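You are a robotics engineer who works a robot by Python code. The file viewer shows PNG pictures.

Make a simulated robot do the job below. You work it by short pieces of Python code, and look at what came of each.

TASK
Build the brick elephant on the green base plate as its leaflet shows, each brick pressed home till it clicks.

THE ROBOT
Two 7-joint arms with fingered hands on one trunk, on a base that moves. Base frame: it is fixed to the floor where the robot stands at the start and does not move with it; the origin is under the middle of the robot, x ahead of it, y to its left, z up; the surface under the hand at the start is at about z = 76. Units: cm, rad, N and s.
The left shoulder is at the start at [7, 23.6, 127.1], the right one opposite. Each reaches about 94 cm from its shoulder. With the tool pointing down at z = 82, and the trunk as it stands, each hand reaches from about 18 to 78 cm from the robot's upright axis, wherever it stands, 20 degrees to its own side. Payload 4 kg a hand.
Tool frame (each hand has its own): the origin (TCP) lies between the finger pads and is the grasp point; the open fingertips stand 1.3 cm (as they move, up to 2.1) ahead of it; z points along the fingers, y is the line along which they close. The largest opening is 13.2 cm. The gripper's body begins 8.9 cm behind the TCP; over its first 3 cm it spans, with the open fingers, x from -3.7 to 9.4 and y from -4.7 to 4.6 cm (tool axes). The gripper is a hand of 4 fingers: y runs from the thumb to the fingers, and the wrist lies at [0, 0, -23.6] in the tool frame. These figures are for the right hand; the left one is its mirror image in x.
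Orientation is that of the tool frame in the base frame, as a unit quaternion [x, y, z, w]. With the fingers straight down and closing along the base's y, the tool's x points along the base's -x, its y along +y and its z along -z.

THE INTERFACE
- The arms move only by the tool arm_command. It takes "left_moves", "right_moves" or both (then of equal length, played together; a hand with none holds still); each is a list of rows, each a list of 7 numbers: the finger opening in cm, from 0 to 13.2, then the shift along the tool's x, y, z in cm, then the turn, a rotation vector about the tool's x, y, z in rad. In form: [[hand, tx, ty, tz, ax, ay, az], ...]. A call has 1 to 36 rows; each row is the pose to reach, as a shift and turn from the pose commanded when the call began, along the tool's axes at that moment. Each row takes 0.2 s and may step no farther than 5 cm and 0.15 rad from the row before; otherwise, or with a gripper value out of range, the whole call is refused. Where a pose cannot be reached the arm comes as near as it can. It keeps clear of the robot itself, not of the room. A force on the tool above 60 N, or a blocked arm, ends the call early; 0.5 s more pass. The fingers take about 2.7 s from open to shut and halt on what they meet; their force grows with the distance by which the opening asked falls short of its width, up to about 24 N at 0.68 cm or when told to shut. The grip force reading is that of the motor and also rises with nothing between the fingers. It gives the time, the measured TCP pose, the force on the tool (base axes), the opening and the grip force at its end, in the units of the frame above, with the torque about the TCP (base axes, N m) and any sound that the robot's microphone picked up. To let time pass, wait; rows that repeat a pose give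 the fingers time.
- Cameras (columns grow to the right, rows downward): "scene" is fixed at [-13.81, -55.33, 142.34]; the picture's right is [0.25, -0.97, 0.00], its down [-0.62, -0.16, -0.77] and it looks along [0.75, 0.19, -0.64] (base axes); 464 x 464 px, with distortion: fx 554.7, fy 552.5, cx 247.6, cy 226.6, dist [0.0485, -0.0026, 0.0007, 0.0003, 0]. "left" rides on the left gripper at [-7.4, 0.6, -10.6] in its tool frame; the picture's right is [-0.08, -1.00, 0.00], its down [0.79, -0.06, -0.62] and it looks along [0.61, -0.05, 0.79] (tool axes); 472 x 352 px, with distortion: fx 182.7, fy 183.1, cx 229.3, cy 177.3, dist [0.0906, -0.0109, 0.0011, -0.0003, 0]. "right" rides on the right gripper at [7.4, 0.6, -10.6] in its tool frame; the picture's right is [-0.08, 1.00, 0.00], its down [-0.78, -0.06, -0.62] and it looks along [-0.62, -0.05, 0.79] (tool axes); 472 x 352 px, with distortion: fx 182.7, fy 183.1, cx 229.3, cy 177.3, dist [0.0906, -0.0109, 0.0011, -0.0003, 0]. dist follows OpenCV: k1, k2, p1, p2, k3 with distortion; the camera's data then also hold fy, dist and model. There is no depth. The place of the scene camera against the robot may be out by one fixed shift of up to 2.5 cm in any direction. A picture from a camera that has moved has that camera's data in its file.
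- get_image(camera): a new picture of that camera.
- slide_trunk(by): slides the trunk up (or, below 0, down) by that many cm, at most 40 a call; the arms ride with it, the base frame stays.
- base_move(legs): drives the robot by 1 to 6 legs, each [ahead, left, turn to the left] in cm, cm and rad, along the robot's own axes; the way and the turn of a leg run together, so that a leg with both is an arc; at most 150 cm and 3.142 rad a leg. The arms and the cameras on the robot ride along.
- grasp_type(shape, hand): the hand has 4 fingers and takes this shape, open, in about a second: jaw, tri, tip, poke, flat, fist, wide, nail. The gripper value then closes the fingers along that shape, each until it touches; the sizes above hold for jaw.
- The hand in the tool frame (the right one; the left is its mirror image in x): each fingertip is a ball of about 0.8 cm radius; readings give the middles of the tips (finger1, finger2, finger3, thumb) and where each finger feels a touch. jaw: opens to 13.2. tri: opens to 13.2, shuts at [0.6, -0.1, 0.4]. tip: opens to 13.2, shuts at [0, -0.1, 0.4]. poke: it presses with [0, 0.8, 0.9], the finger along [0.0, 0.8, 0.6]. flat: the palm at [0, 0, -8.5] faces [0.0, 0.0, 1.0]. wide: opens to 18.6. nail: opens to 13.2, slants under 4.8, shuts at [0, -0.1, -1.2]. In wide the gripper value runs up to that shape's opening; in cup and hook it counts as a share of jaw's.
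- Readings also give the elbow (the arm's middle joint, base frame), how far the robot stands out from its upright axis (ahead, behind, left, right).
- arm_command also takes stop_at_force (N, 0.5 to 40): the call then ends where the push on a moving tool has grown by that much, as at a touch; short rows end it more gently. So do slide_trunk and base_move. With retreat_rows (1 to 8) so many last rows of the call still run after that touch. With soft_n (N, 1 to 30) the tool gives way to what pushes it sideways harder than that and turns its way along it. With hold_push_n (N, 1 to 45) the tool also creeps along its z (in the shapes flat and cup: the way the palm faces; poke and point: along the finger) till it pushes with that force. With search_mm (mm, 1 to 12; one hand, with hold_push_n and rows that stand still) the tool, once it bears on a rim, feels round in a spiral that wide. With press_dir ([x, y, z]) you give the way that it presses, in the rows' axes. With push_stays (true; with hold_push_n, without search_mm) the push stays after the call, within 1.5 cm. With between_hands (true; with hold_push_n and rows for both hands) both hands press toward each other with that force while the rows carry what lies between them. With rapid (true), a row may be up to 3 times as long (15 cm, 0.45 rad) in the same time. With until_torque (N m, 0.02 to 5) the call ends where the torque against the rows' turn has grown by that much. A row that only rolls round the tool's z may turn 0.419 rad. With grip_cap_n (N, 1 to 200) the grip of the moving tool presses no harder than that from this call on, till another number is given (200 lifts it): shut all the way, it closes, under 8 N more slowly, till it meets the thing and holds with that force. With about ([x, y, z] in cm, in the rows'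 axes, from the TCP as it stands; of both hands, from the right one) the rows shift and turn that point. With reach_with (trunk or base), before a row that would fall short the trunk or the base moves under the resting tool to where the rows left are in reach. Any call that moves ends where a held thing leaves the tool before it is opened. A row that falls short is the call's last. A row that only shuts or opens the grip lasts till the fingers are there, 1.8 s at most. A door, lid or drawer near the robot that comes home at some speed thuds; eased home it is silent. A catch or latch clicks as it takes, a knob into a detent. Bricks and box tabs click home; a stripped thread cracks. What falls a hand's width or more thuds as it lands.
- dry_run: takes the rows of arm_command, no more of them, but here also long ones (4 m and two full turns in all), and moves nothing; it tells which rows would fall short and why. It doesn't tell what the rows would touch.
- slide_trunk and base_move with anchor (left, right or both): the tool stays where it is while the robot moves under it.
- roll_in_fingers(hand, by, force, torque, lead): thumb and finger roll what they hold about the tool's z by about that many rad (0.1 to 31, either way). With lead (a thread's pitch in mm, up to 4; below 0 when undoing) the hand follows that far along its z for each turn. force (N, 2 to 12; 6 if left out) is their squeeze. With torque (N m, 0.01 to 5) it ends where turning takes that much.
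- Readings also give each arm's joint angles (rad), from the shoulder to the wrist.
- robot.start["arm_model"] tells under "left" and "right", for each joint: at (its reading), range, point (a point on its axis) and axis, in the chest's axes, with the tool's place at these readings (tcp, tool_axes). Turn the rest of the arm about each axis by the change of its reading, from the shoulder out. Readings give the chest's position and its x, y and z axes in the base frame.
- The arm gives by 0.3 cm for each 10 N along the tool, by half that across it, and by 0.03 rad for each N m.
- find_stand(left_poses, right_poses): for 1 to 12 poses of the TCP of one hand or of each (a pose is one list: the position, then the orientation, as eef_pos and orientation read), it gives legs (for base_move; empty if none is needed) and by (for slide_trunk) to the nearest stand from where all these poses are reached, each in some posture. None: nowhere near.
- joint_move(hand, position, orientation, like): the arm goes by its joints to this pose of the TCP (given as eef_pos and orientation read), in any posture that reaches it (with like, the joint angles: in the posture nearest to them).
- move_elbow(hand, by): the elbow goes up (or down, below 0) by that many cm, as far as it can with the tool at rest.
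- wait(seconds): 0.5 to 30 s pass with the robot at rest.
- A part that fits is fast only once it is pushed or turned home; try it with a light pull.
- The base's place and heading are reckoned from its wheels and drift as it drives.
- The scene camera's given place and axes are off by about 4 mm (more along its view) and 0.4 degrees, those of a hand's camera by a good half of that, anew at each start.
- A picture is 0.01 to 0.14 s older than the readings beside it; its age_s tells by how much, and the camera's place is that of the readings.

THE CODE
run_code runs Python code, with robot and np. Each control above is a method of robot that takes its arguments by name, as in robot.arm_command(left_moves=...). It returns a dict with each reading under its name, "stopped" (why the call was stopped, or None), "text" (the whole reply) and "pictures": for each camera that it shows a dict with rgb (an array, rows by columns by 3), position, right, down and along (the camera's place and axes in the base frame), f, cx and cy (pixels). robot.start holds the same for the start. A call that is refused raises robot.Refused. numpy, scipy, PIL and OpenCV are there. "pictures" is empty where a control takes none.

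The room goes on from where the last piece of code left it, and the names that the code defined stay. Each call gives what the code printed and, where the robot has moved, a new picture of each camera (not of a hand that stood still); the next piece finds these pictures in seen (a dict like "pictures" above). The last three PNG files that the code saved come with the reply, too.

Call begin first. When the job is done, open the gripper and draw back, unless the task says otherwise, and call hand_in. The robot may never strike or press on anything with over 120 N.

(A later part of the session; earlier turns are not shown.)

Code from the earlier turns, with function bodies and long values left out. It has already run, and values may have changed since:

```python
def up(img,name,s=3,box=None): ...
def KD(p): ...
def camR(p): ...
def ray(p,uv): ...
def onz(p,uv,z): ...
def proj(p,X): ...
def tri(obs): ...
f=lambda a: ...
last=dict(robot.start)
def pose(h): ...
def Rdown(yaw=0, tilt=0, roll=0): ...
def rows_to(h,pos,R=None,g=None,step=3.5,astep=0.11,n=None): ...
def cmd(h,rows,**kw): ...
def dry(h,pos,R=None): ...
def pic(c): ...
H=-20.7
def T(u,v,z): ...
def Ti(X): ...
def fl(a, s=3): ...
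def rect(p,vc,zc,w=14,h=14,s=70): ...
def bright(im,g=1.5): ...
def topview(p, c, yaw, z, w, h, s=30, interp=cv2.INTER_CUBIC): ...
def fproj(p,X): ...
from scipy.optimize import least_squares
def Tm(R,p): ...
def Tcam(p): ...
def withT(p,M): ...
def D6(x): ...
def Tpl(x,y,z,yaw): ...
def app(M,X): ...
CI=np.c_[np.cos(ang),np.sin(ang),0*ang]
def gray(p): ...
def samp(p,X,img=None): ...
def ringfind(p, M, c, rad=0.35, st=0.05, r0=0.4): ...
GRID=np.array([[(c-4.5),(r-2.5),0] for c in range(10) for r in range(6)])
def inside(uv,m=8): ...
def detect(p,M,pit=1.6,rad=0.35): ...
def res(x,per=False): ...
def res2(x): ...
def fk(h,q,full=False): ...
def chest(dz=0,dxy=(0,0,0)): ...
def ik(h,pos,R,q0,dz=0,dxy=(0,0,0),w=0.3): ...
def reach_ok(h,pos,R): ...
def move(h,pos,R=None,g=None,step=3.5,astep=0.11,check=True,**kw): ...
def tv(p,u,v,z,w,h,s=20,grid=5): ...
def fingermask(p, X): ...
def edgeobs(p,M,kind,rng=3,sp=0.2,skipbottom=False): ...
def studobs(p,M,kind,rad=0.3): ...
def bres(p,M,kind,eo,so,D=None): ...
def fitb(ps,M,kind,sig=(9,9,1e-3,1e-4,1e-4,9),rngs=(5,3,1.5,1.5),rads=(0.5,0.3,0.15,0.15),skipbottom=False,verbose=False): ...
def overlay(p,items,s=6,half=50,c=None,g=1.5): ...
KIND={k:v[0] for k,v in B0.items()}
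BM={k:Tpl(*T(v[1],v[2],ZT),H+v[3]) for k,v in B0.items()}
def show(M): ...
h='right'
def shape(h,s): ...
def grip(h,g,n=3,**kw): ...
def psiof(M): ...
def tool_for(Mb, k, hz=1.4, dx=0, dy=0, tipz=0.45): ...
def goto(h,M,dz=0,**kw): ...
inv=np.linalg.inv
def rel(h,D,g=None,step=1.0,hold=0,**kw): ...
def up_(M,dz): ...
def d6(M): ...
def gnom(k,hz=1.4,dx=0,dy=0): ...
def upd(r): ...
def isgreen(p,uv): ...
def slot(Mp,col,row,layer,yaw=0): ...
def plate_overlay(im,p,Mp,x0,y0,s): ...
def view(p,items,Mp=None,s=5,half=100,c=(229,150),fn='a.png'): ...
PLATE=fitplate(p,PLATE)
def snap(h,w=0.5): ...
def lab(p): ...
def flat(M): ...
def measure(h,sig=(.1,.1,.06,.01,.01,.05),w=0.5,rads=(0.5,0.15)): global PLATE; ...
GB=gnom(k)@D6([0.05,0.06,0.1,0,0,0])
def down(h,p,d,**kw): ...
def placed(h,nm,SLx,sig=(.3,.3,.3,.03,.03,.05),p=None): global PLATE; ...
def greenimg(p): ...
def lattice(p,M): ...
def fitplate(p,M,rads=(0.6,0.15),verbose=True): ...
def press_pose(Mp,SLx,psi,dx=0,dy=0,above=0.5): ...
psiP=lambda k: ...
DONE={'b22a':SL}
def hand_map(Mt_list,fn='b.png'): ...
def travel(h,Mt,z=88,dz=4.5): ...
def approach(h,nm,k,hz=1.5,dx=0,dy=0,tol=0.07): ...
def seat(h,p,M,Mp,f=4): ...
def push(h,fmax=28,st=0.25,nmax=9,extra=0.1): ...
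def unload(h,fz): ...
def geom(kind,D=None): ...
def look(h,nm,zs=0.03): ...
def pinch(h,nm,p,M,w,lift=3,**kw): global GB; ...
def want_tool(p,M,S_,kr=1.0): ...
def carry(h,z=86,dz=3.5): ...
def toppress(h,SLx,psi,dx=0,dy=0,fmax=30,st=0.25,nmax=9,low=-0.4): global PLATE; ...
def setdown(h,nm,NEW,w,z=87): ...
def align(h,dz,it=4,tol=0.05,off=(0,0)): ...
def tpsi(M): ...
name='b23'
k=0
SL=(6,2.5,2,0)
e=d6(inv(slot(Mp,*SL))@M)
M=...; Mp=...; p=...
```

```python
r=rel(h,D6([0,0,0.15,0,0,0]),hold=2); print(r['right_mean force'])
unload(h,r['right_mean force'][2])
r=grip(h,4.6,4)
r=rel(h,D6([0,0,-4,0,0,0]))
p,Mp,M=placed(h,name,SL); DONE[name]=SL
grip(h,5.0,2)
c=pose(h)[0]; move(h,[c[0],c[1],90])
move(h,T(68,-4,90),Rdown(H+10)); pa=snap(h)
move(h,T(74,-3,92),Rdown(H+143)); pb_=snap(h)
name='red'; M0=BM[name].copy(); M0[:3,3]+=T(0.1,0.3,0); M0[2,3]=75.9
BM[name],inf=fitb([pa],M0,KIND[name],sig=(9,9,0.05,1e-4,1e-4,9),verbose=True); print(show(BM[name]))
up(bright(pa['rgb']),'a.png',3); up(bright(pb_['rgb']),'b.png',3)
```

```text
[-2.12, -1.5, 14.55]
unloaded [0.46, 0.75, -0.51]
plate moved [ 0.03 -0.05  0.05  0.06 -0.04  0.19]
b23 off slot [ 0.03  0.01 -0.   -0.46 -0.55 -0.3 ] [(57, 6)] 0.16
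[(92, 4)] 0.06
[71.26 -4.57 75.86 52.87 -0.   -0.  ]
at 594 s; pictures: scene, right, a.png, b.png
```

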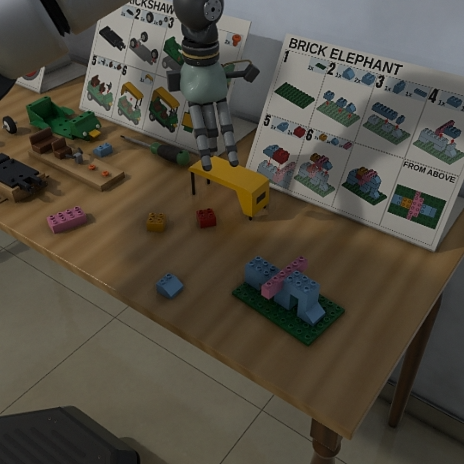

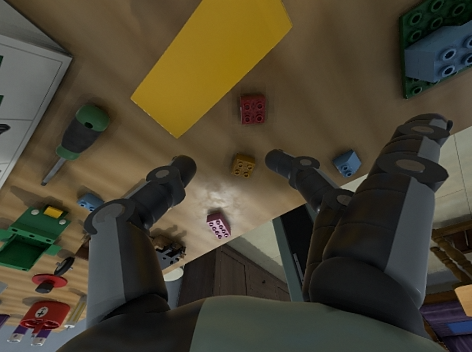

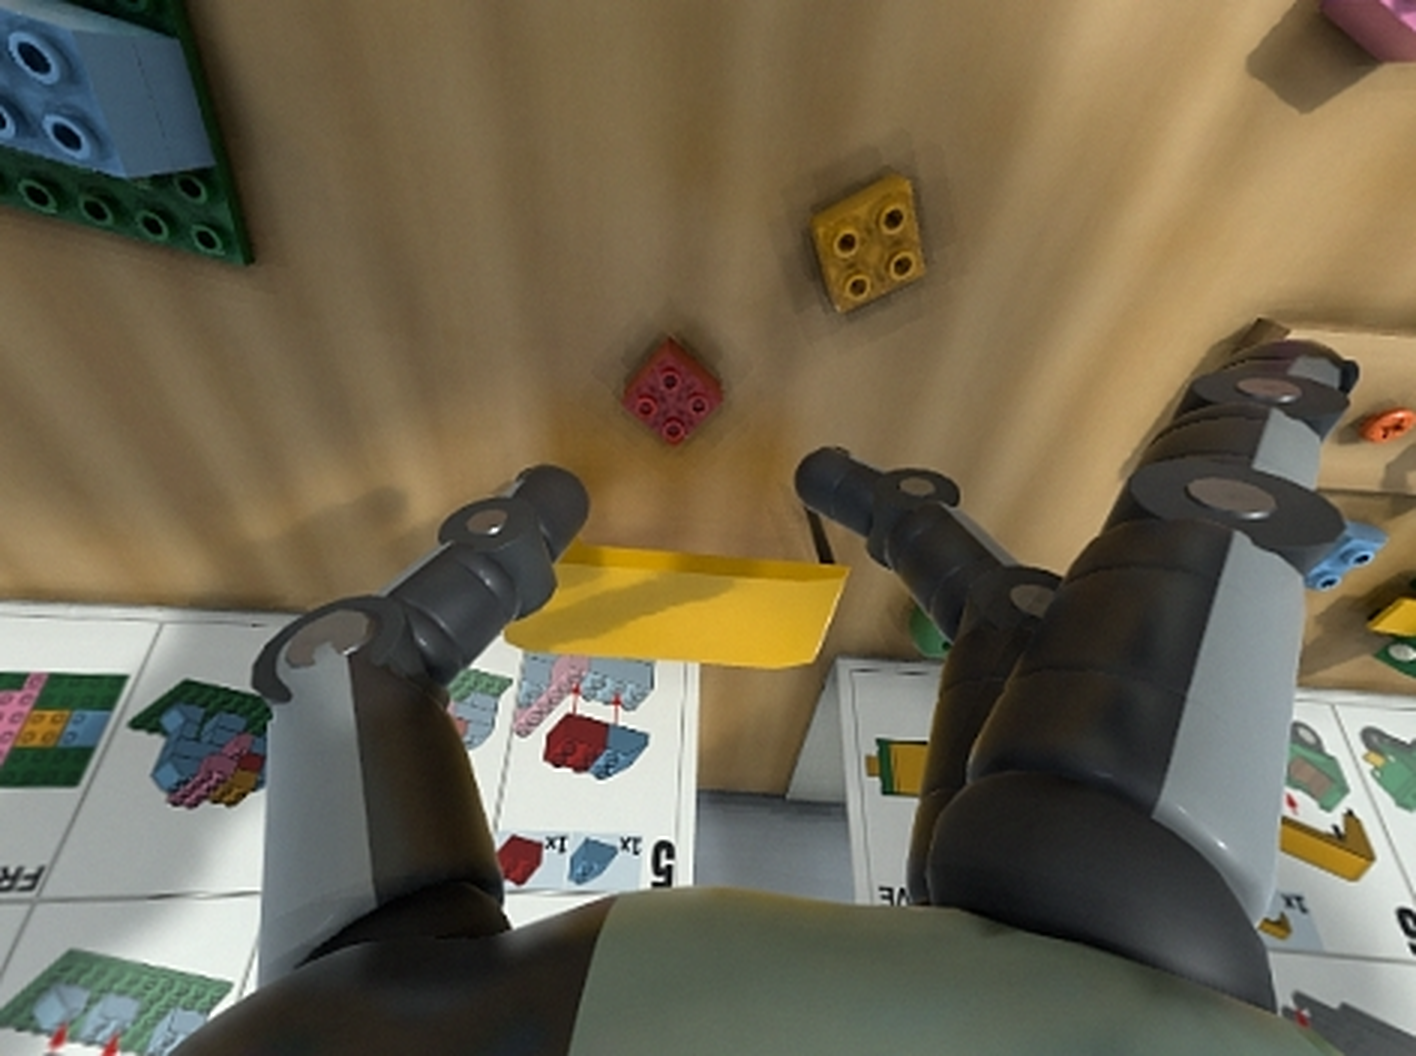

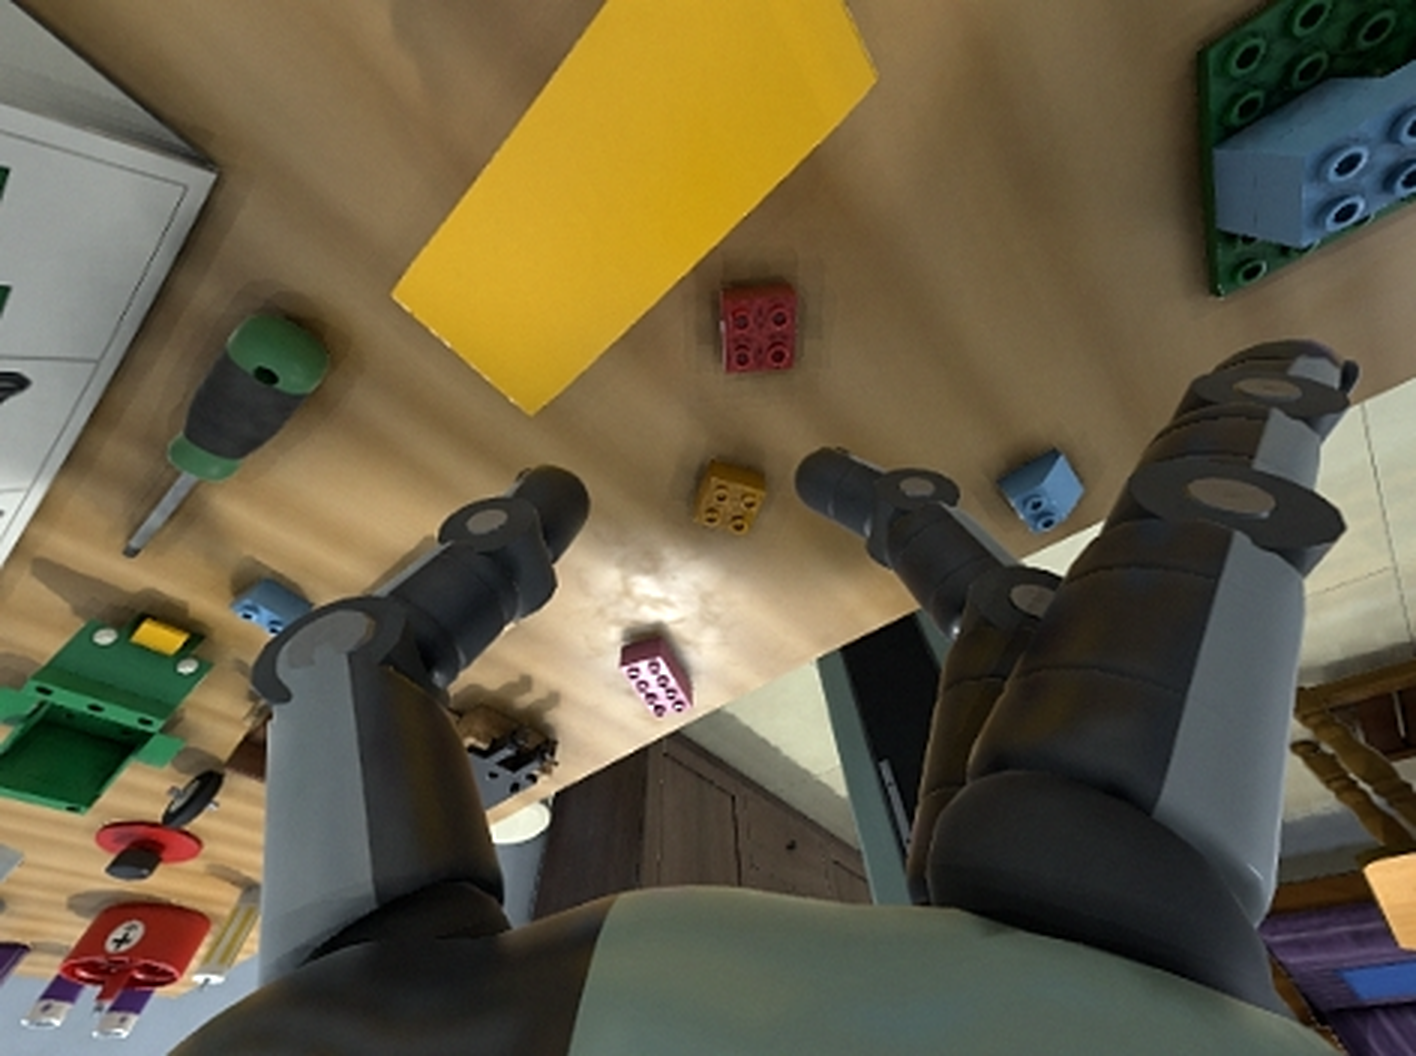

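```python
c1=tri([(pa,f((850,568))),(pb_,f((533,415)))]); print('roof corner',Ti(c1))
print('far corner',Ti(onz(pb_,f((391,294)),c1[2])),'near edge',Ti(onz(pb_,f((878,73)),c1[2])),Ti(onz(pb_,f((878,73)),c1[2]+0.7)),Ti(onz(pb_,f((700,262)),c1[2]+0.7)))
for nm,a,xs in [('thumb distal',(487,520),(0.8,1.0)),('thumb middle',(328,640),(1.0,1.3)),('thumb middle outer',(252,675),(1.0,1.3)),('finger distal',(917,487),(.8,1.)),('spare distal',(1270,388),(3.1,3.3)),('spare mid',(1232,495),(3.2,3.5)),('spare mid outer',(1345,530),(3.2,3.5))]:
    Ii=inv(pa['tool']); o=app(Ii,pa['position']); d=Ii[:3,:3]@ray(pa,f(a))[0]
    print(nm,[np.round(o+d*(x-o[0])/d[0],2).tolist() for x in xs])
print(pa['tips'])
Mt=tool_for(BM['red'],3,1.5)
print(Ti(app(Mt,[[1.2,-5,-1.5],[1.3,-7,-3.8],[0,-7,-3.8]])))
```

```text
roof corner [76.31  3.75 82.16]
far corner [[82.27  3.76 82.16]] near edge [[ 76.23 -11.65  82.16]] [[ 76.36 -11.51  82.86]] [[76.19 -5.05 82.86]]
thumb distal [[0.8, -4.27, -1.17], [1.0, -4.12, -1.45]]
thumb middle [[1.0, -5.77, -4.46], [1.3, -5.48, -4.74]]
thumb middle outer [[1.0, -6.56, -5.05], [1.3, -6.23, -5.31]]
finger distal [[0.8, 4.72, -1.04], [1.0, 4.6, -1.32]]
spare distal [[3.1, 8.78, -2.45], [3.3, 8.4, -2.82]]
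spare mid [[3.2, 6.44, -5.06], [3.5, 6.03, -5.44]]
spare mid outer [[3.2, 6.95, -5.76], [3.5, 6.5, -6.09]]
[[ 2.29 10.12 -1.1 ]
 [ 0.01  3.34  0.67]
 [-2.31 10.21 -1.2 ]
 [ 0.04 -3.36  0.36]]
[[75.24 -1.31 79.31]
 [76.52  0.22 81.61]
 [75.49  1.01 81.61]]
at 594 s; pictures: none, as the robot has not moved
```

```python
TILT=0
_tool_for=tool_for
def tool_for(Mb,k,hz=1.4,dx=0,dy=0,tipz=0.45):
    M=_tool_for(Mb,k,hz,dx,dy,tipz)
    return M@D6([0,0,tipz,0,np.radians(TILT),0])@D6([0,0,-tipz,0,0,0])
TILT=13; k=3
Mt=tool_for(BM['red'],k,1.55); print(Ti(app(Mt,[[1.2,-5,-1.5],[1.3,-6.7,-4.8],[1.3,-6.7,-3.8],[9.4,0,-8.9],[-2.3,8,1.1]])))
grip(h,4.5,2)
goto(h,Mt,12); goto(h,Mt,6.5,step=1.5)
p,M=approach(h,name,k,hz=1.55,tol=0.1)
view(p,[(M,KIND[name])],s=4,half=150,c=(200,170))
```

```text
[[74.86 -1.03 79.58]
 [75.37  0.72 82.82]
 [75.55  0.58 81.85]
 [76.89 -8.83 88.64]
 [64.76 -9.69 76.26]]
red [71.17 -4.57 75.89 52.56 -0.   -0.  ] [(59, 4)] 0.07
red [71.28 -4.44 75.92 52.89 -0.   -0.  ] [(59, 4)] 0.09
  err [-0.   -0.03  0.04  0.27 -0.08 -0.32] [-0.21, -0.13, 0.17]
at 601 s; pictures: scene, right, a.png
```

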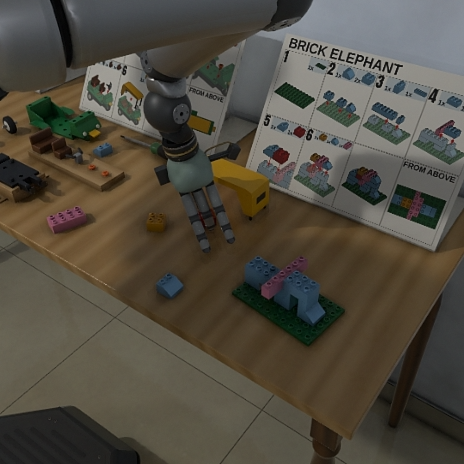

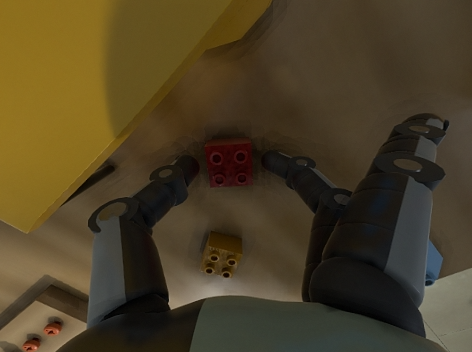

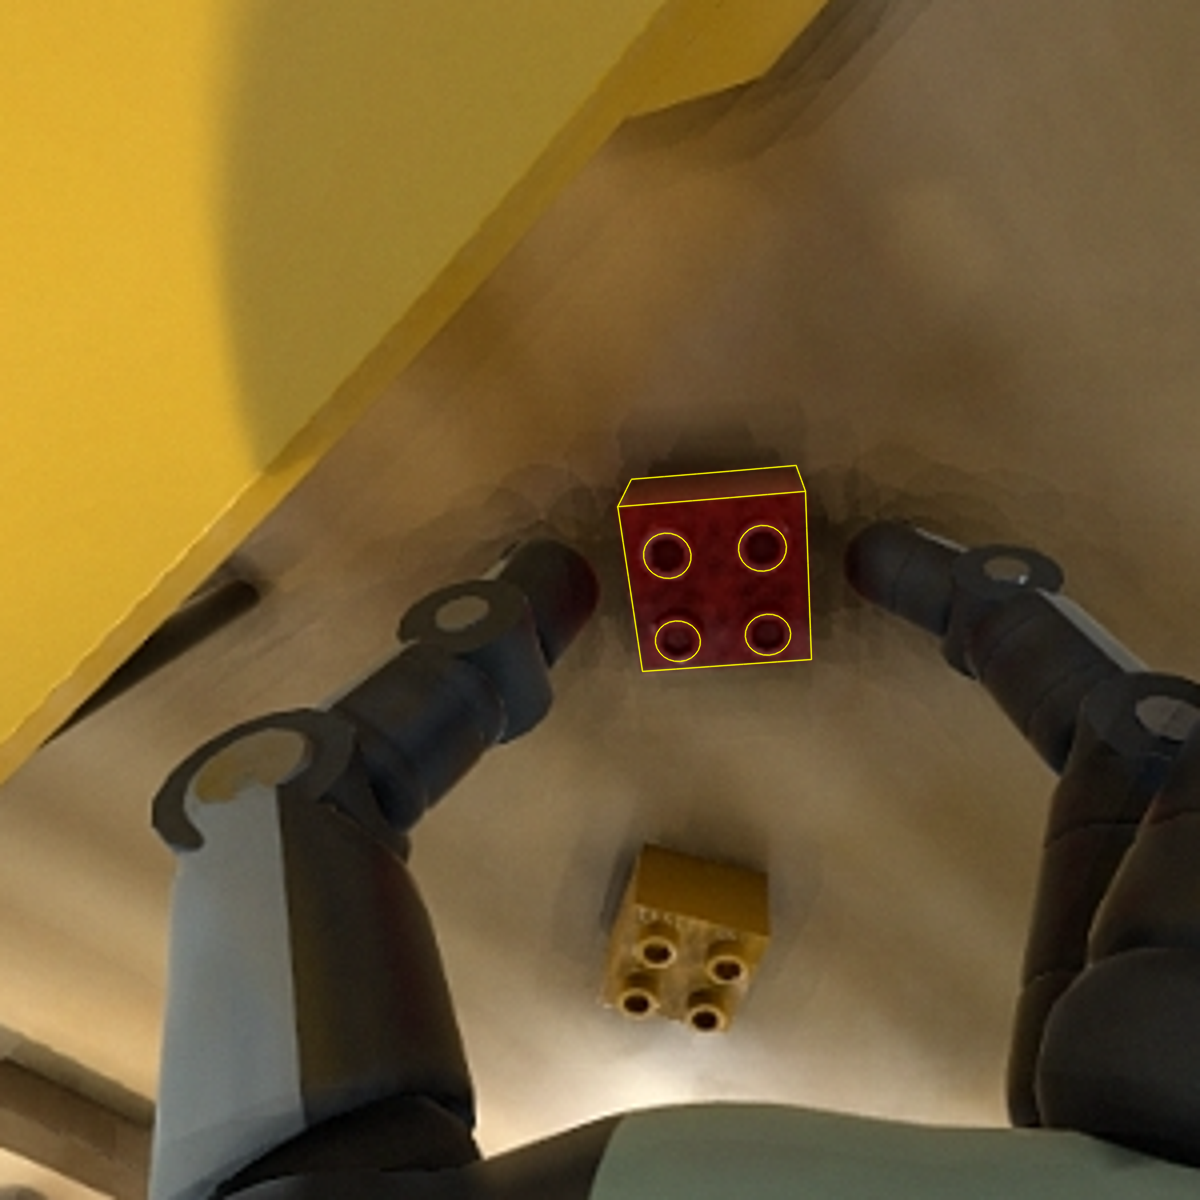

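```python
p,M=pinch(h,name,p,M,3.2,lift=4)
c,R=pose(h); move(h,c+T(-4,0,4),R)
NEW=Tpl(*T(55,2,75.9),H+0)
Mt=NEW@inv(GB); print(tpsi(Mt),d6(inv(tool_for(NEW,k,1.55))@Mt))
Mt=Tm(tool_for(NEW,k,1.55)[:3,:3],Mt[:3,3])
goto(h,Mt,8); goto(h,Mt,1.2)
p=snap(h); r=down(h,p,1.6,stop_at_force=2.5); print(r['right_eef_pos'],Mt[:3,3])
assert r['stopped']
grip(h,3.6,3); grip(h,5.0,3); p=snap(h); rel(h,inv(p['tool'])@up_(p['tool'],4.5))
BM[name]=NEW; TILT=0
goto(h,tool_for(NEW,k,1.5),4.5)
p,M=approach(h,name,k,hz=1.5,tol=0.05)
view(p,[(M,KIND[name])],s=6,half=80,c=(230,150))
```

```text
grip 2.8 24.0 [None, [0.05, 1.59, 0.34], None, [0.07, -1.57, 0.34]] [[2.34, 8.47, 0.07], [0.04, 1.92, 0.42], [-2.27, 7.98, 0.32], [-0.04, -2.19, 0.27]] [-0.06, -0.07, 0.06]
[(56, 4)] 0.04
in hand vs before [-0.01  0.05  0.03  0.06 -0.12 -0.3 ]
tips in brick frame [[-7.79, -2.24, 2.24], [-1.94, -0.07, 1.61], [-7.91, 2.27, 1.29], [2.17, 0.04, 1.71]]
89.99959789166672 [ 0.04  0.01  0.   -0.32  0.15  0.  ]
   >> stopped in row 15 (right hand): the force on the tool changed by as much as was asked; the commanded pose now lies on the row's line, as far along as the tool got
STOPPED: stopped in row 15 (right hand): the force on the tool changed by as much as was asked; the commanded pose now lies on the row's line, as far along as the tool got
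[52.05, -17.46, 77.74] [ 52.16 -17.51  77.9 ]
red [54.9   2.07 75.9   0.17 -0.    0.  ] [(51, 4)] 0.07
red [54.86  2.12 75.9   0.41 -0.    0.  ] [(52, 4)] 0.09
  err [-0.01 -0.08  0.04  0.02 -0.26  0.02] [-0.13, -0.26, -0.2]
at 623 s; pictures: scene, right, a.png
```

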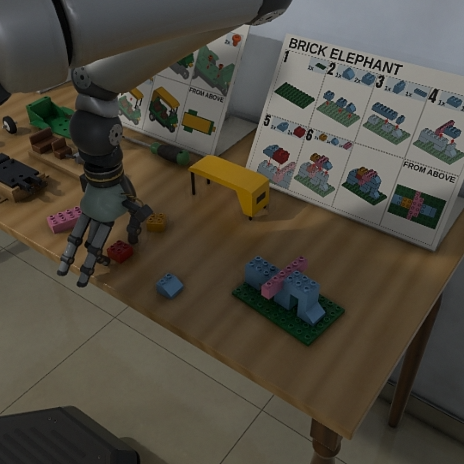

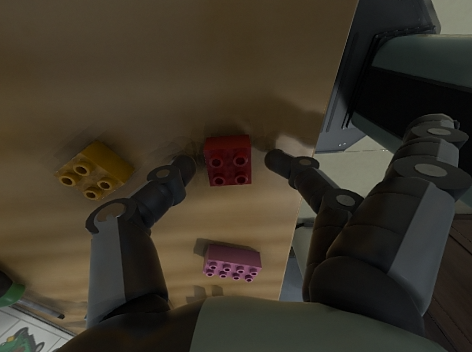

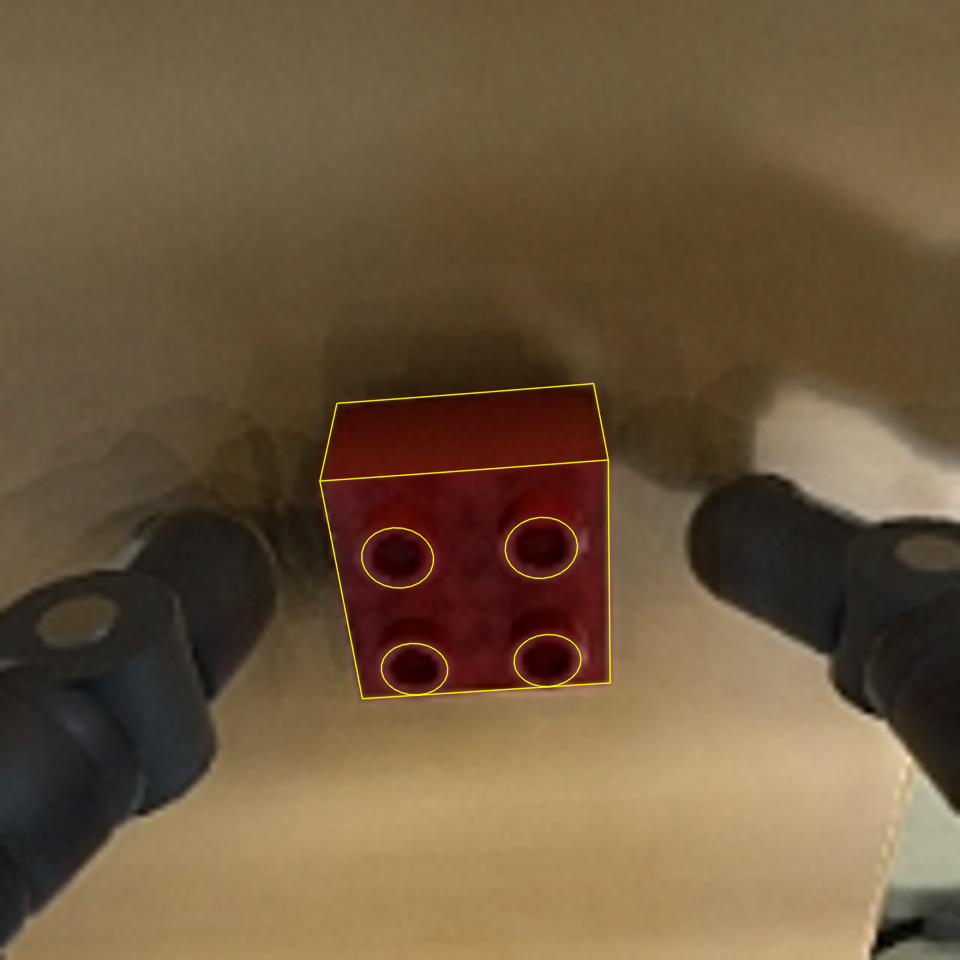

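```python
OCC=[]
_fingermask=fingermask
def fingermask(p,X):
    bad=_fingermask(p,X); o=np.array(p['position'])
    for Mo,kind in OCC:
        Ii=inv(Mo); a=app(Ii,o); b=app(Ii,X); d=b-a
        lo=np.array([-kind[0]*.8-.03,-kind[1]*.8-.03,0]); hi=np.array([kind[0]*.8+.03,kind[1]*.8+.03,2.1])
        with np.errstate(divide='ignore',invalid='ignore'):
            t0=(lo-a)/d; t1=(hi-a)/d
        tn=np.minimum(t0,t1).max(1); tf=np.maximum(t0,t1).min(1)
        bad|=(tn<tf)&(tn<0.985)&(tf>0)
    return bad
def measure(h,sig=(.1,.1,.06,.01,.01,.05),w=0.5,rads=(0.5,0.15)):
    global PLATE,OCC
    p=snap(h,w); Mp=fitplate(p,PLATE,rads=rads,verbose=False); mv=d6(inv(PLATE)@Mp); PLATE=flat(Mp)
    OCC=[(slot(Mp,*DONE[n]),KIND[n]) for n in DONE if DONE[n][2]>=SL[2]]
    M,inf=fitb([p],p['tool']@GB,KIND[name],sig=sig,rngs=(3,1.5,1.5),rads=(.3,.15,.15)); OCC=[]
    Q=Tpl(0,0,0,-SL[3])
    print(' plate',mv[[0,1,5]],'hand',d6(inv(GB)@inv(p['tool'])@M),inf['n'],'| off (plate axes)',d6(inv(slot(Mp,*SL)@Q)@M@Q),'F',last.get(h+'_mean force'))
    return p,Mp,M
def poff(x,y=0): return tuple(app(Tpl(0,0,0,-SL[3]),[x,y,0])[:2])
p,M=pinch(h,name,p,M,3.2)
SL=(2.5,2.5,2,90)
carry(h,z=89,dz=3.6)
p,Mp,M=align(h,2.9,off=poff(-0.3),tol=0.1,it=2)
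p,Mp,M=align(h,0.8,off=poff(-0.3),tol=0.12,it=1)
p,Mp,M=align(h,0.7,off=poff(-0.03),tol=0.045,it=5)
view(p,[(slot(Mp,*DONE[n]),KIND[n],(255,255,255)) for n in ('b23','pink16')]+[(M,KIND[name])],None,s=5,half=105,c=(230,145))
```

```text
grip 2.65 24.4 [None, [-0.01, 1.55, 0.48], None, [-0.03, -1.56, 0.29]] [[2.3, 8.51, 0.07], [0.01, 1.96, 0.53], [-2.27, 8.71, 0.02], [-0.01, -2.18, 0.3]] [0.0, -0.23, 0.24]
[(54, 4)] 0.06
in hand vs before [-0.06  0.03  0.12  0.09 -0.71 -0.09]
tips in brick frame [[-8.5, -2.36, 1.92], [-1.96, -0.06, 1.37], [-7.73, 2.26, 1.52], [2.18, -0.03, 1.54]]
psi 82.28185446412334
 plate [0.05 0.07 0.02] hand [ 0.01  0.01  0.02  0.55 -0.17  0.03] [(54, 4)] | off (plate axes) [-0.14  0.06  3.57  0.93  1.33  0.09] F [0.2, -0.01, -0.04]
 plate [-0.1  -0.08 -0.05] hand [ 0.01  0.02 -0.    0.32 -0.12  0.18] [(54, 4)] | off (plate axes) [-0.36 -0.02  2.94 -0.06  0.48 -0.22] F [0.17, 0.0, -0.15]
 plate [-0.    0.    0.01] hand [ 0.02  0.02 -0.    0.33 -0.18  0.17] [(54, 4)] | off (plate axes) [-0.35 -0.02  2.93  0.    0.51 -0.23] F [0.25, -0.41, 0.03]
 plate [ 0.09  0.1  -0.14] hand [ 0.   -0.04  0.07  0.27 -0.12 -0.1 ] [(28, 4)] | off (plate axes) [-0.2   0.02  0.87 -0.14  0.45  0.01] F [-0.26, -0.1, -0.02]
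 plate [-0. -0.  0.] hand [ 0.   -0.04  0.06  0.29 -0.11 -0.21] [(27, 4)] | off (plate axes) [-0.21  0.02  0.87 -0.15  0.45 -0.1 ] F [0.07, 0.21, -0.45]
 plate [ 0.01 -0.01  0.16] hand [ 0.   -0.05  0.08  0.19 -0.14 -0.11] [(32, 4)] | off (plate axes) [-0.03  0.01  0.66  0.16  0.51  0.02] F [-0.05, 0.18, 0.06]
at 637 s; pictures: scene, right, a.png
```

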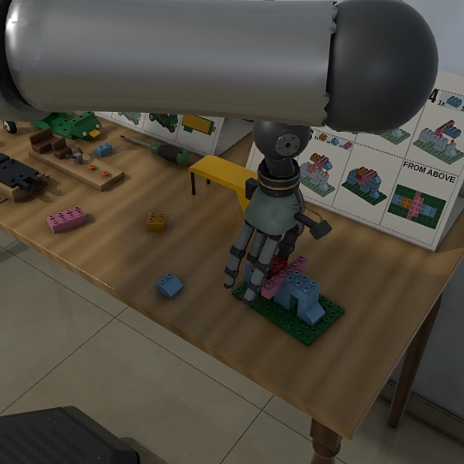

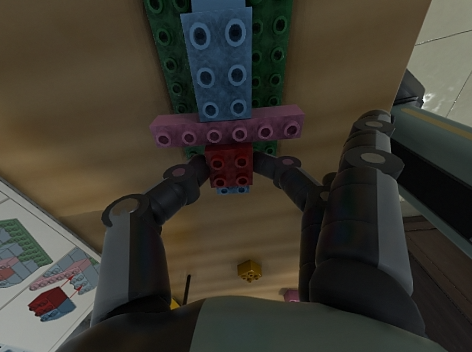

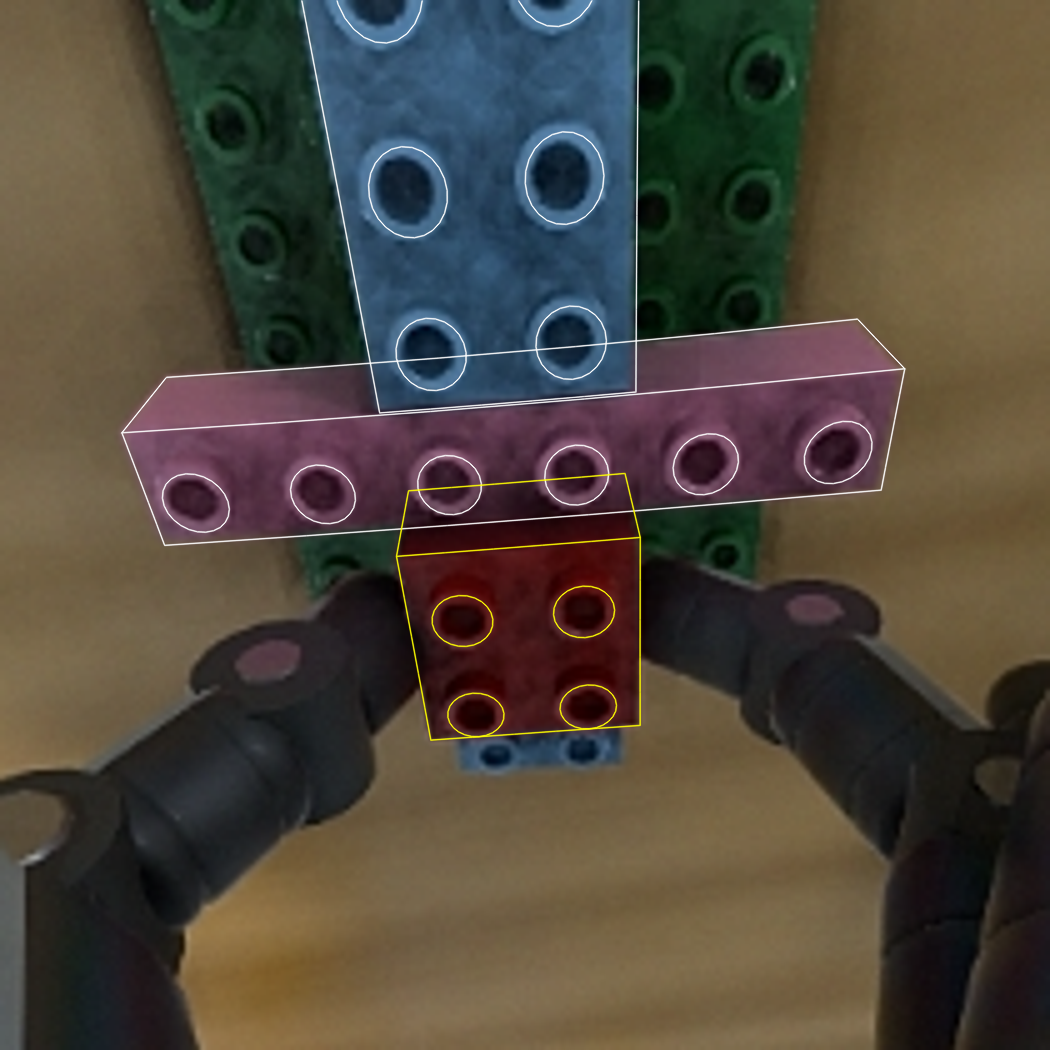

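```python
p,Mp,M=align(h,0.66,off=poff(0.02),tol=0.04,it=3)
p,Mp,M=seat(h,p,M,Mp,f=4)
e=d6(inv(slot(Mp,*SL))@M)
if e[2]<0.38:
    ck,tot,fz=push(h,15,st=0.15,nmax=10); print(ck)
    p,Mp,M=measure(h,sig=(.2,.2,.2,.05,.05,.05))
```

```text
plate [ 0.06  0.03 -0.12] hand [ 0.01 -0.04  0.07  0.2  -0.23 -0.05] [(33, 4)] | off (plate axes) [-0.03 -0.05  0.64  0.42  0.56  0.09] F [0.42, 0.26, -0.25]
 plate [-0.11 -0.04  0.01] hand [ 0.   -0.05  0.08  0.26 -0.12 -0.08] [(32, 4)] | off (plate axes) [-0.03  0.06  0.73 -0.39  0.6   0.03] F [0.21, -0.16, -0.1]
 plate [0.18 0.01 0.06] hand [ 0.01 -0.04  0.06  0.19 -0.22 -0.05] [(32, 4)] | off (plate axes) [-0.02 -0.03  0.62 -0.16  0.53 -0.05] F [0.42, 0.02, 0.42]
 plate [-0.13 -0.05  0.11] hand [ 0.01 -0.04  0.07  0.21 -0.17 -0.12] [(33, 4)] | off (plate axes) [ 0.02  0.03  0.65  0.46  0.56 -0.11] F [-0.22, 0.25, -0.19]
   >> stopped in row 8 (right hand): the force on the tool changed by as much as was asked; the commanded pose now lies on the row's line, as far along as the tool got
STOPPED: stopped in row 8 (right hand): the force on the tool changed by as much as was asked; the commanded pose now lies on the row's line, as far along as the tool got
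[0.9, -1.2, 0.7] [None, [-0.03, 1.61, 0.5], None, [0.02, -1.57, 0.25]]
 plate [ 0.15 -0.06 -0.05] hand [ 0.01 -0.    0.01 -0.09 -0.43 -0.09] [(31, 4)] | off (plate axes) [-0.07  0.03  0.21  0.64  0.22 -0.12] F [0.05, 0.15, 0.3]
   [-0.58, -0.84, 2.15] [49.64, -45.72, 82.61] [-0.01, 0.02, 0.04] [[0.01, 1.96, 0.53], [-0.01, -2.18, 0.3]] 2.65
   [-1.57, -1.17, 6.44] [49.63, -45.68, 82.47] [-0.03, 0.02, 0.03] [[0.01, 1.96, 0.53], [-0.01, -2.18, 0.3]] 2.67
   [-1.54, -0.02, 9.24] [49.63, -45.71, 82.43] [0.03, 0.07, 0.01] [[-0.01, 2.13, 0.53], [-0.01, -2.18, 0.3]] 2.67
   [-1.67, -0.45, 9.63] [49.6, -45.78, 82.21] [-0.01, 0.03, 0.01] [[-0.01, 2.13, 0.53], [-0.01, -2.18, 0.3]] 2.67
   [-2.11, 0.36, 8.57] [49.54, -45.74, 82.19] [-0.01, 0.0, 0.03] [[-0.01, 2.13, 0.53], [-0.01, -2.18, 0.3]] 2.67
   >> heard: click
   [-1.56, -0.99, 11.64] [49.56, -45.77, 82.17] [0.03, 0.08, 0.02] [[0.0, 2.05, 0.46], [-0.01, -2.18, 0.3]] 2.66
True
 plate [-0.05  0.15  0.05] hand [-0.03 -0.03  0.16  0.3  -0.04 -0.19] [(15, 4)] | off (plate axes) [-0.04  0.04 -0.05  0.27  0.67 -0.23] F [-1.52, -1.15, 11.73]
at 649 s; pictures: scene, right
```

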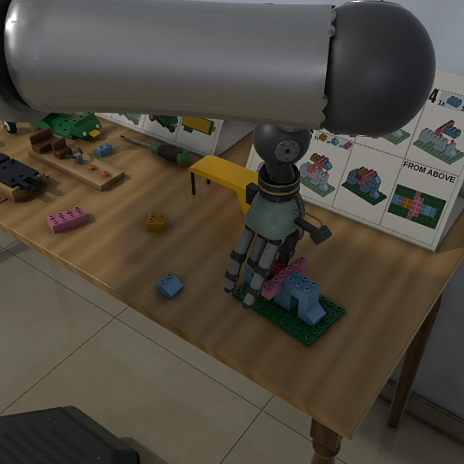

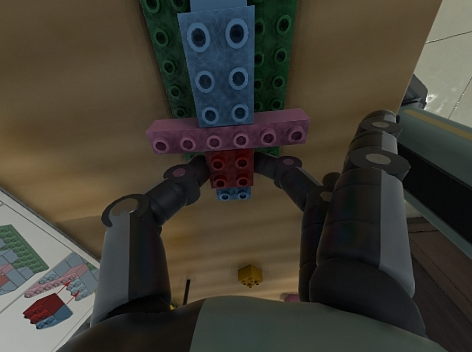

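```python
def release(h,w):
    r=rel(h,D6([0,0,0.15,0,0,0]),hold=2); print(r['right_mean force'])
    unload(h,r['right_mean force'][2]); grip(h,w+1.4,4); rel(h,D6([0,0,-4,0,0,0]))
def top_studs():
    I4=np.eye(4); out=[]
    for n in DONE:
        for s_ in app(slot(I4,*DONE[n]),geom(KIND[n])[2]):
            cov=False
            for m in DONE:
                if DONE[m][2]==DONE[n][2]+1:
                    q=app(inv(slot(I4,*DONE[m])),s_); cov|=abs(q[0])<KIND[m][0]*.8 and abs(q[1])<KIND[m][1]*.8
            if not cov: out.append(s_)
    return np.array(out)
def fitstruct(p,M,held=None):
    global OCC
    M0=M.copy(); x=np.zeros(6); sig=np.array([5,5,0.15,0.004,0.004,1])
    X=np.vstack([GRID*1.6,top_studs()])
    for rad in (0.45,0.15):
        Mc=M0@D6(x); OCC=[(slot(Mc,*DONE[n]),KIND[n]) for n in DONE]+([held] if held else [])
        ok=inside(fproj(p,app(Mc,X)),10)
        for c_ in CI[::6]: ok&=~fingermask(p,app(Mc,X+0.45*c_))
        OCC=[]; o=[]
        for i in np.where(ok)[0]:
            c_,s_=ringfind(p,Mc,X[i],rad)
            if s_>0.15: o.append((i,fproj(p,app(Mc,c_))[0]))
        idx=[a[0] for a in o]; uv=np.array([a[1] for a in o])
        s=least_squares(lambda y:np.r_[(fproj(p,app(M0@D6(y),X[idx]))-uv).ravel()/0.2,y/sig],x,loss='cauchy',f_scale=1.5+rad*5,x_scale=np.minimum(sig,0.1)); x=s.x
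    return M0@D6(x),(sum(i<60 for i in idx),sum(i>=60 for i in idx),round(float(np.median(np.abs(s.fun[:-6]))*0.2),2))
def measure(h,sig=(.1,.1,.06,.01,.01,.05),w=0.5):
    global PLATE,OCC
    p=snap(h,w); Mp,nfo=fitstruct(p,PLATE,(p['tool']@GB,KIND[name])); mv=d6(inv(PLATE)@Mp); PLATE=flat(Mp)
    if nfo[2]>0.3 or nfo[0]+nfo[1]<8: raise RuntimeError('poor structure fit %s'%(nfo,))
    OCC=[(slot(Mp,*DONE[n]),KIND[n]) for n in DONE if DONE[n][2]>=SL[2]]
    M,inf=fitb([p],p['tool']@GB,KIND[name],sig=sig,rngs=(3,1.5,1.5),rads=(.3,.15,.15)); OCC=[]
    Q=Tpl(0,0,0,-SL[3])
    print(' plate',mv[[0,1,5]],nfo,'hand',d6(inv(GB)@inv(p['tool'])@M),inf['n'],'| off',d6(inv(slot(Mp,*SL)@Q)@M@Q),'F',last.get(h+'_mean force'))
    return p,Mp,M
release(h,3.2)
OCC=[(slot(PLATE,*DONE['pink16']),KIND['pink16'])]
p,Mp,M=placed(h,name,SL); OCC=[]; DONE[name]=SL
Ms,nfo=fitstruct(p,PLATE); print(nfo,d6(inv(Mp)@Ms))
name='slB';k=0
grip(h,5.2,2)
travel(h,tool_for(BM[name],k,1.35,dx=0.03),z=88)
p,M=approach(h,name,k,hz=1.35,dx=0.03,tol=0.05)
view(p,[(M,KIND[name])],s=6,half=80,c=(230,150))
```

```text
[-1.67, -0.73, 13.68]
unloaded [0.63, 0.06, -0.2]
plate moved [ 0.1  -0.11  0.03  0.03 -0.32  0.05]
red off slot [-0.   -0.16  0.15 -0.22  0.71 -0.11] [(40, 4)] 0.08
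(np.int64(10), np.int64(18), 0.06) [ 0.    0.01 -0.06 -0.13  0.4  -0.04]
slB [ 53.53 -10.88  75.89 -89.7    0.     0.  ] [(71, 2)] 0.08
slB [ 53.45 -10.81  75.9  -89.3   -0.     0.  ] [(67, 2)] 0.11
  err [ 0.05  0.03 -0.03 -0.1  -0.04 -0.38] [0.11, -0.14, 0.12] 
slB [ 53.58 -10.86  75.95 -89.34  -0.     0.  ] [(69, 2)] 0.1
  err [ 0.01 -0.02  0.09 -0.01 -0.18  0.05] [-0.01, 0.34, -0.01] 
slB [ 53.52 -10.81  75.92 -89.5   -0.     0.  ] [(69, 2)] 0.08
  err [-0.05 -0.03  0.07 -0.01 -0.15  0.34] [0.21, 0.54, -0.11] 
slB [ 53.6  -10.85  75.89 -89.28  -0.     0.  ] [(70, 2)] 0.1
  err [ 0.06  0.03 -0.15 -0.06  0.27 -0.09] [-0.08, -0.05, 0.1]
at 667 s; pictures: scene, right, a.png
```

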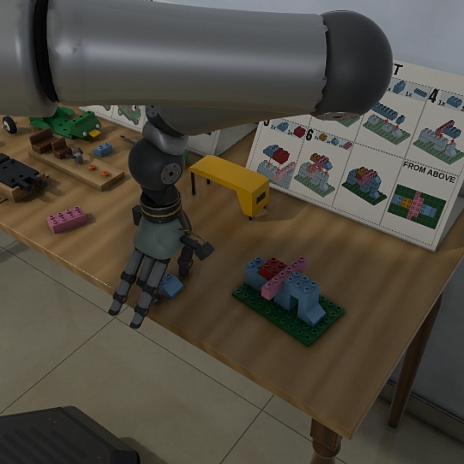

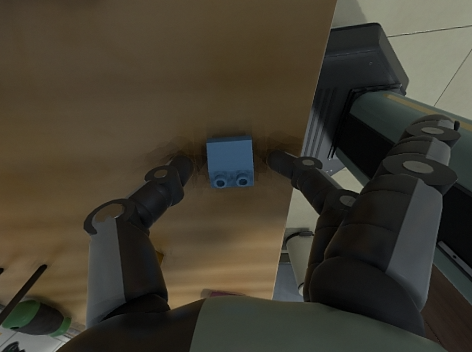

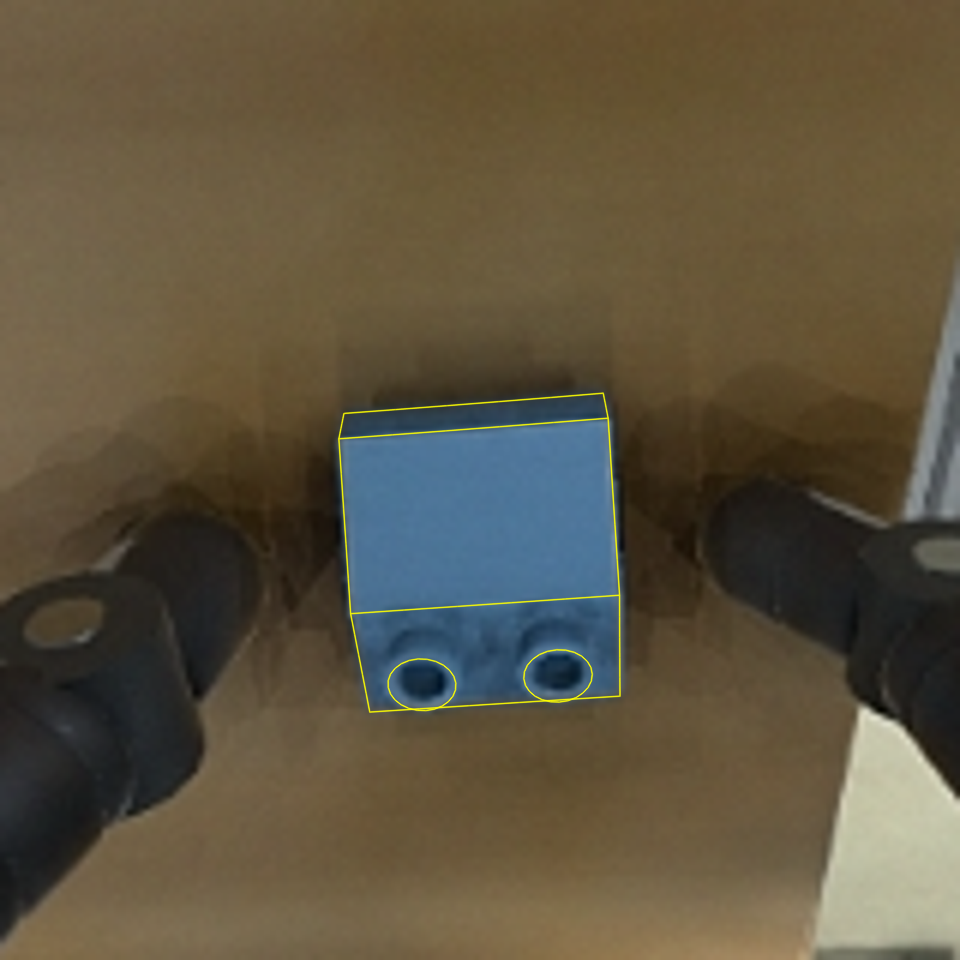

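```python
p,M=pinch(h,name,p,M,3.2)
SL=(0.5,2.5,2,180)
carry(h,z=89,dz=3.8); print(last['right_joint angles'])
p,Mp,M=align(h,2.9,off=poff(-0.35),tol=0.1,it=2)
p,Mp,M=align(h,0.85,off=poff(-0.35),tol=0.12,it=1)
view(p,[(slot(Mp,*DONE[n]),KIND[n],(255,255,255)) for n in ('red','pink16','b26')]+[(M,KIND[name])],Mp,s=6,half=85,c=(230,160))
```

```text
grip 2.74 24.2 [None, [-0.01, 1.7, 0.51], None, [-0.09, -1.53, 0.26]] [[2.37, 8.62, -0.14], [0.05, 2.1, 0.51], [-2.27, 8.41, 0.11], [0.01, -2.16, 0.31]] [0.1, -0.24, 0.02]
[(66, 2)] 0.07
in hand vs before [-0.03 -0.02  0.04  1.19 -0.59 -0.17]
tips in brick frame [[2.23, -7.63, 1.35], [0.06, -2.03, 1.14], [-2.25, -7.73, 1.52], [0.02, 2.23, 1.25]]
psi -97.65175087029637
[1.658, 1.182, -1.97, 2.105, -1.276, -0.138, 2.601]
 plate [-0.13 -0.02  0.02] (np.int64(10), np.int64(12), 0.03) hand [ 0.01 -0.01  0.08  0.04  2.17 -0.1 ] [(67, 2)] | off [ 0.2   0.14  3.82 -0.97 -1.26 -0.18] F [0.08, -0.17, -0.31]
 plate [-0.02  0.1   0.07] (np.int64(11), np.int64(12), 0.04) hand [ 0.01 -0.01  0.09  0.03  2.54 -0.07] [(64, 2)] | off [-0.38  0.03  2.95 -0.27 -1.66 -0.12] F [0.34, 0.01, -0.24]
 plate [-0.   -0.   -0.01] (np.int64(11), np.int64(12), 0.05) hand [ 0.01 -0.01  0.09  0.01  2.4  -0.1 ] [(64, 2)] | off [-0.37  0.03  2.96 -0.23 -1.47 -0.15] F [-0.17, -0.17, 0.39]
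 plate [ 0.04 -0.09  0.02] (np.int64(7), np.int64(16), 0.06) hand [-0.01  0.03  0.07 -0.02  2.82 -0.55] [(66, 2)] | off [-0.32 -0.07  0.82  0.11 -1.63 -0.57] F [-0.2, -0.06, -0.04]
at 686 s; pictures: scene, right, a.png
```

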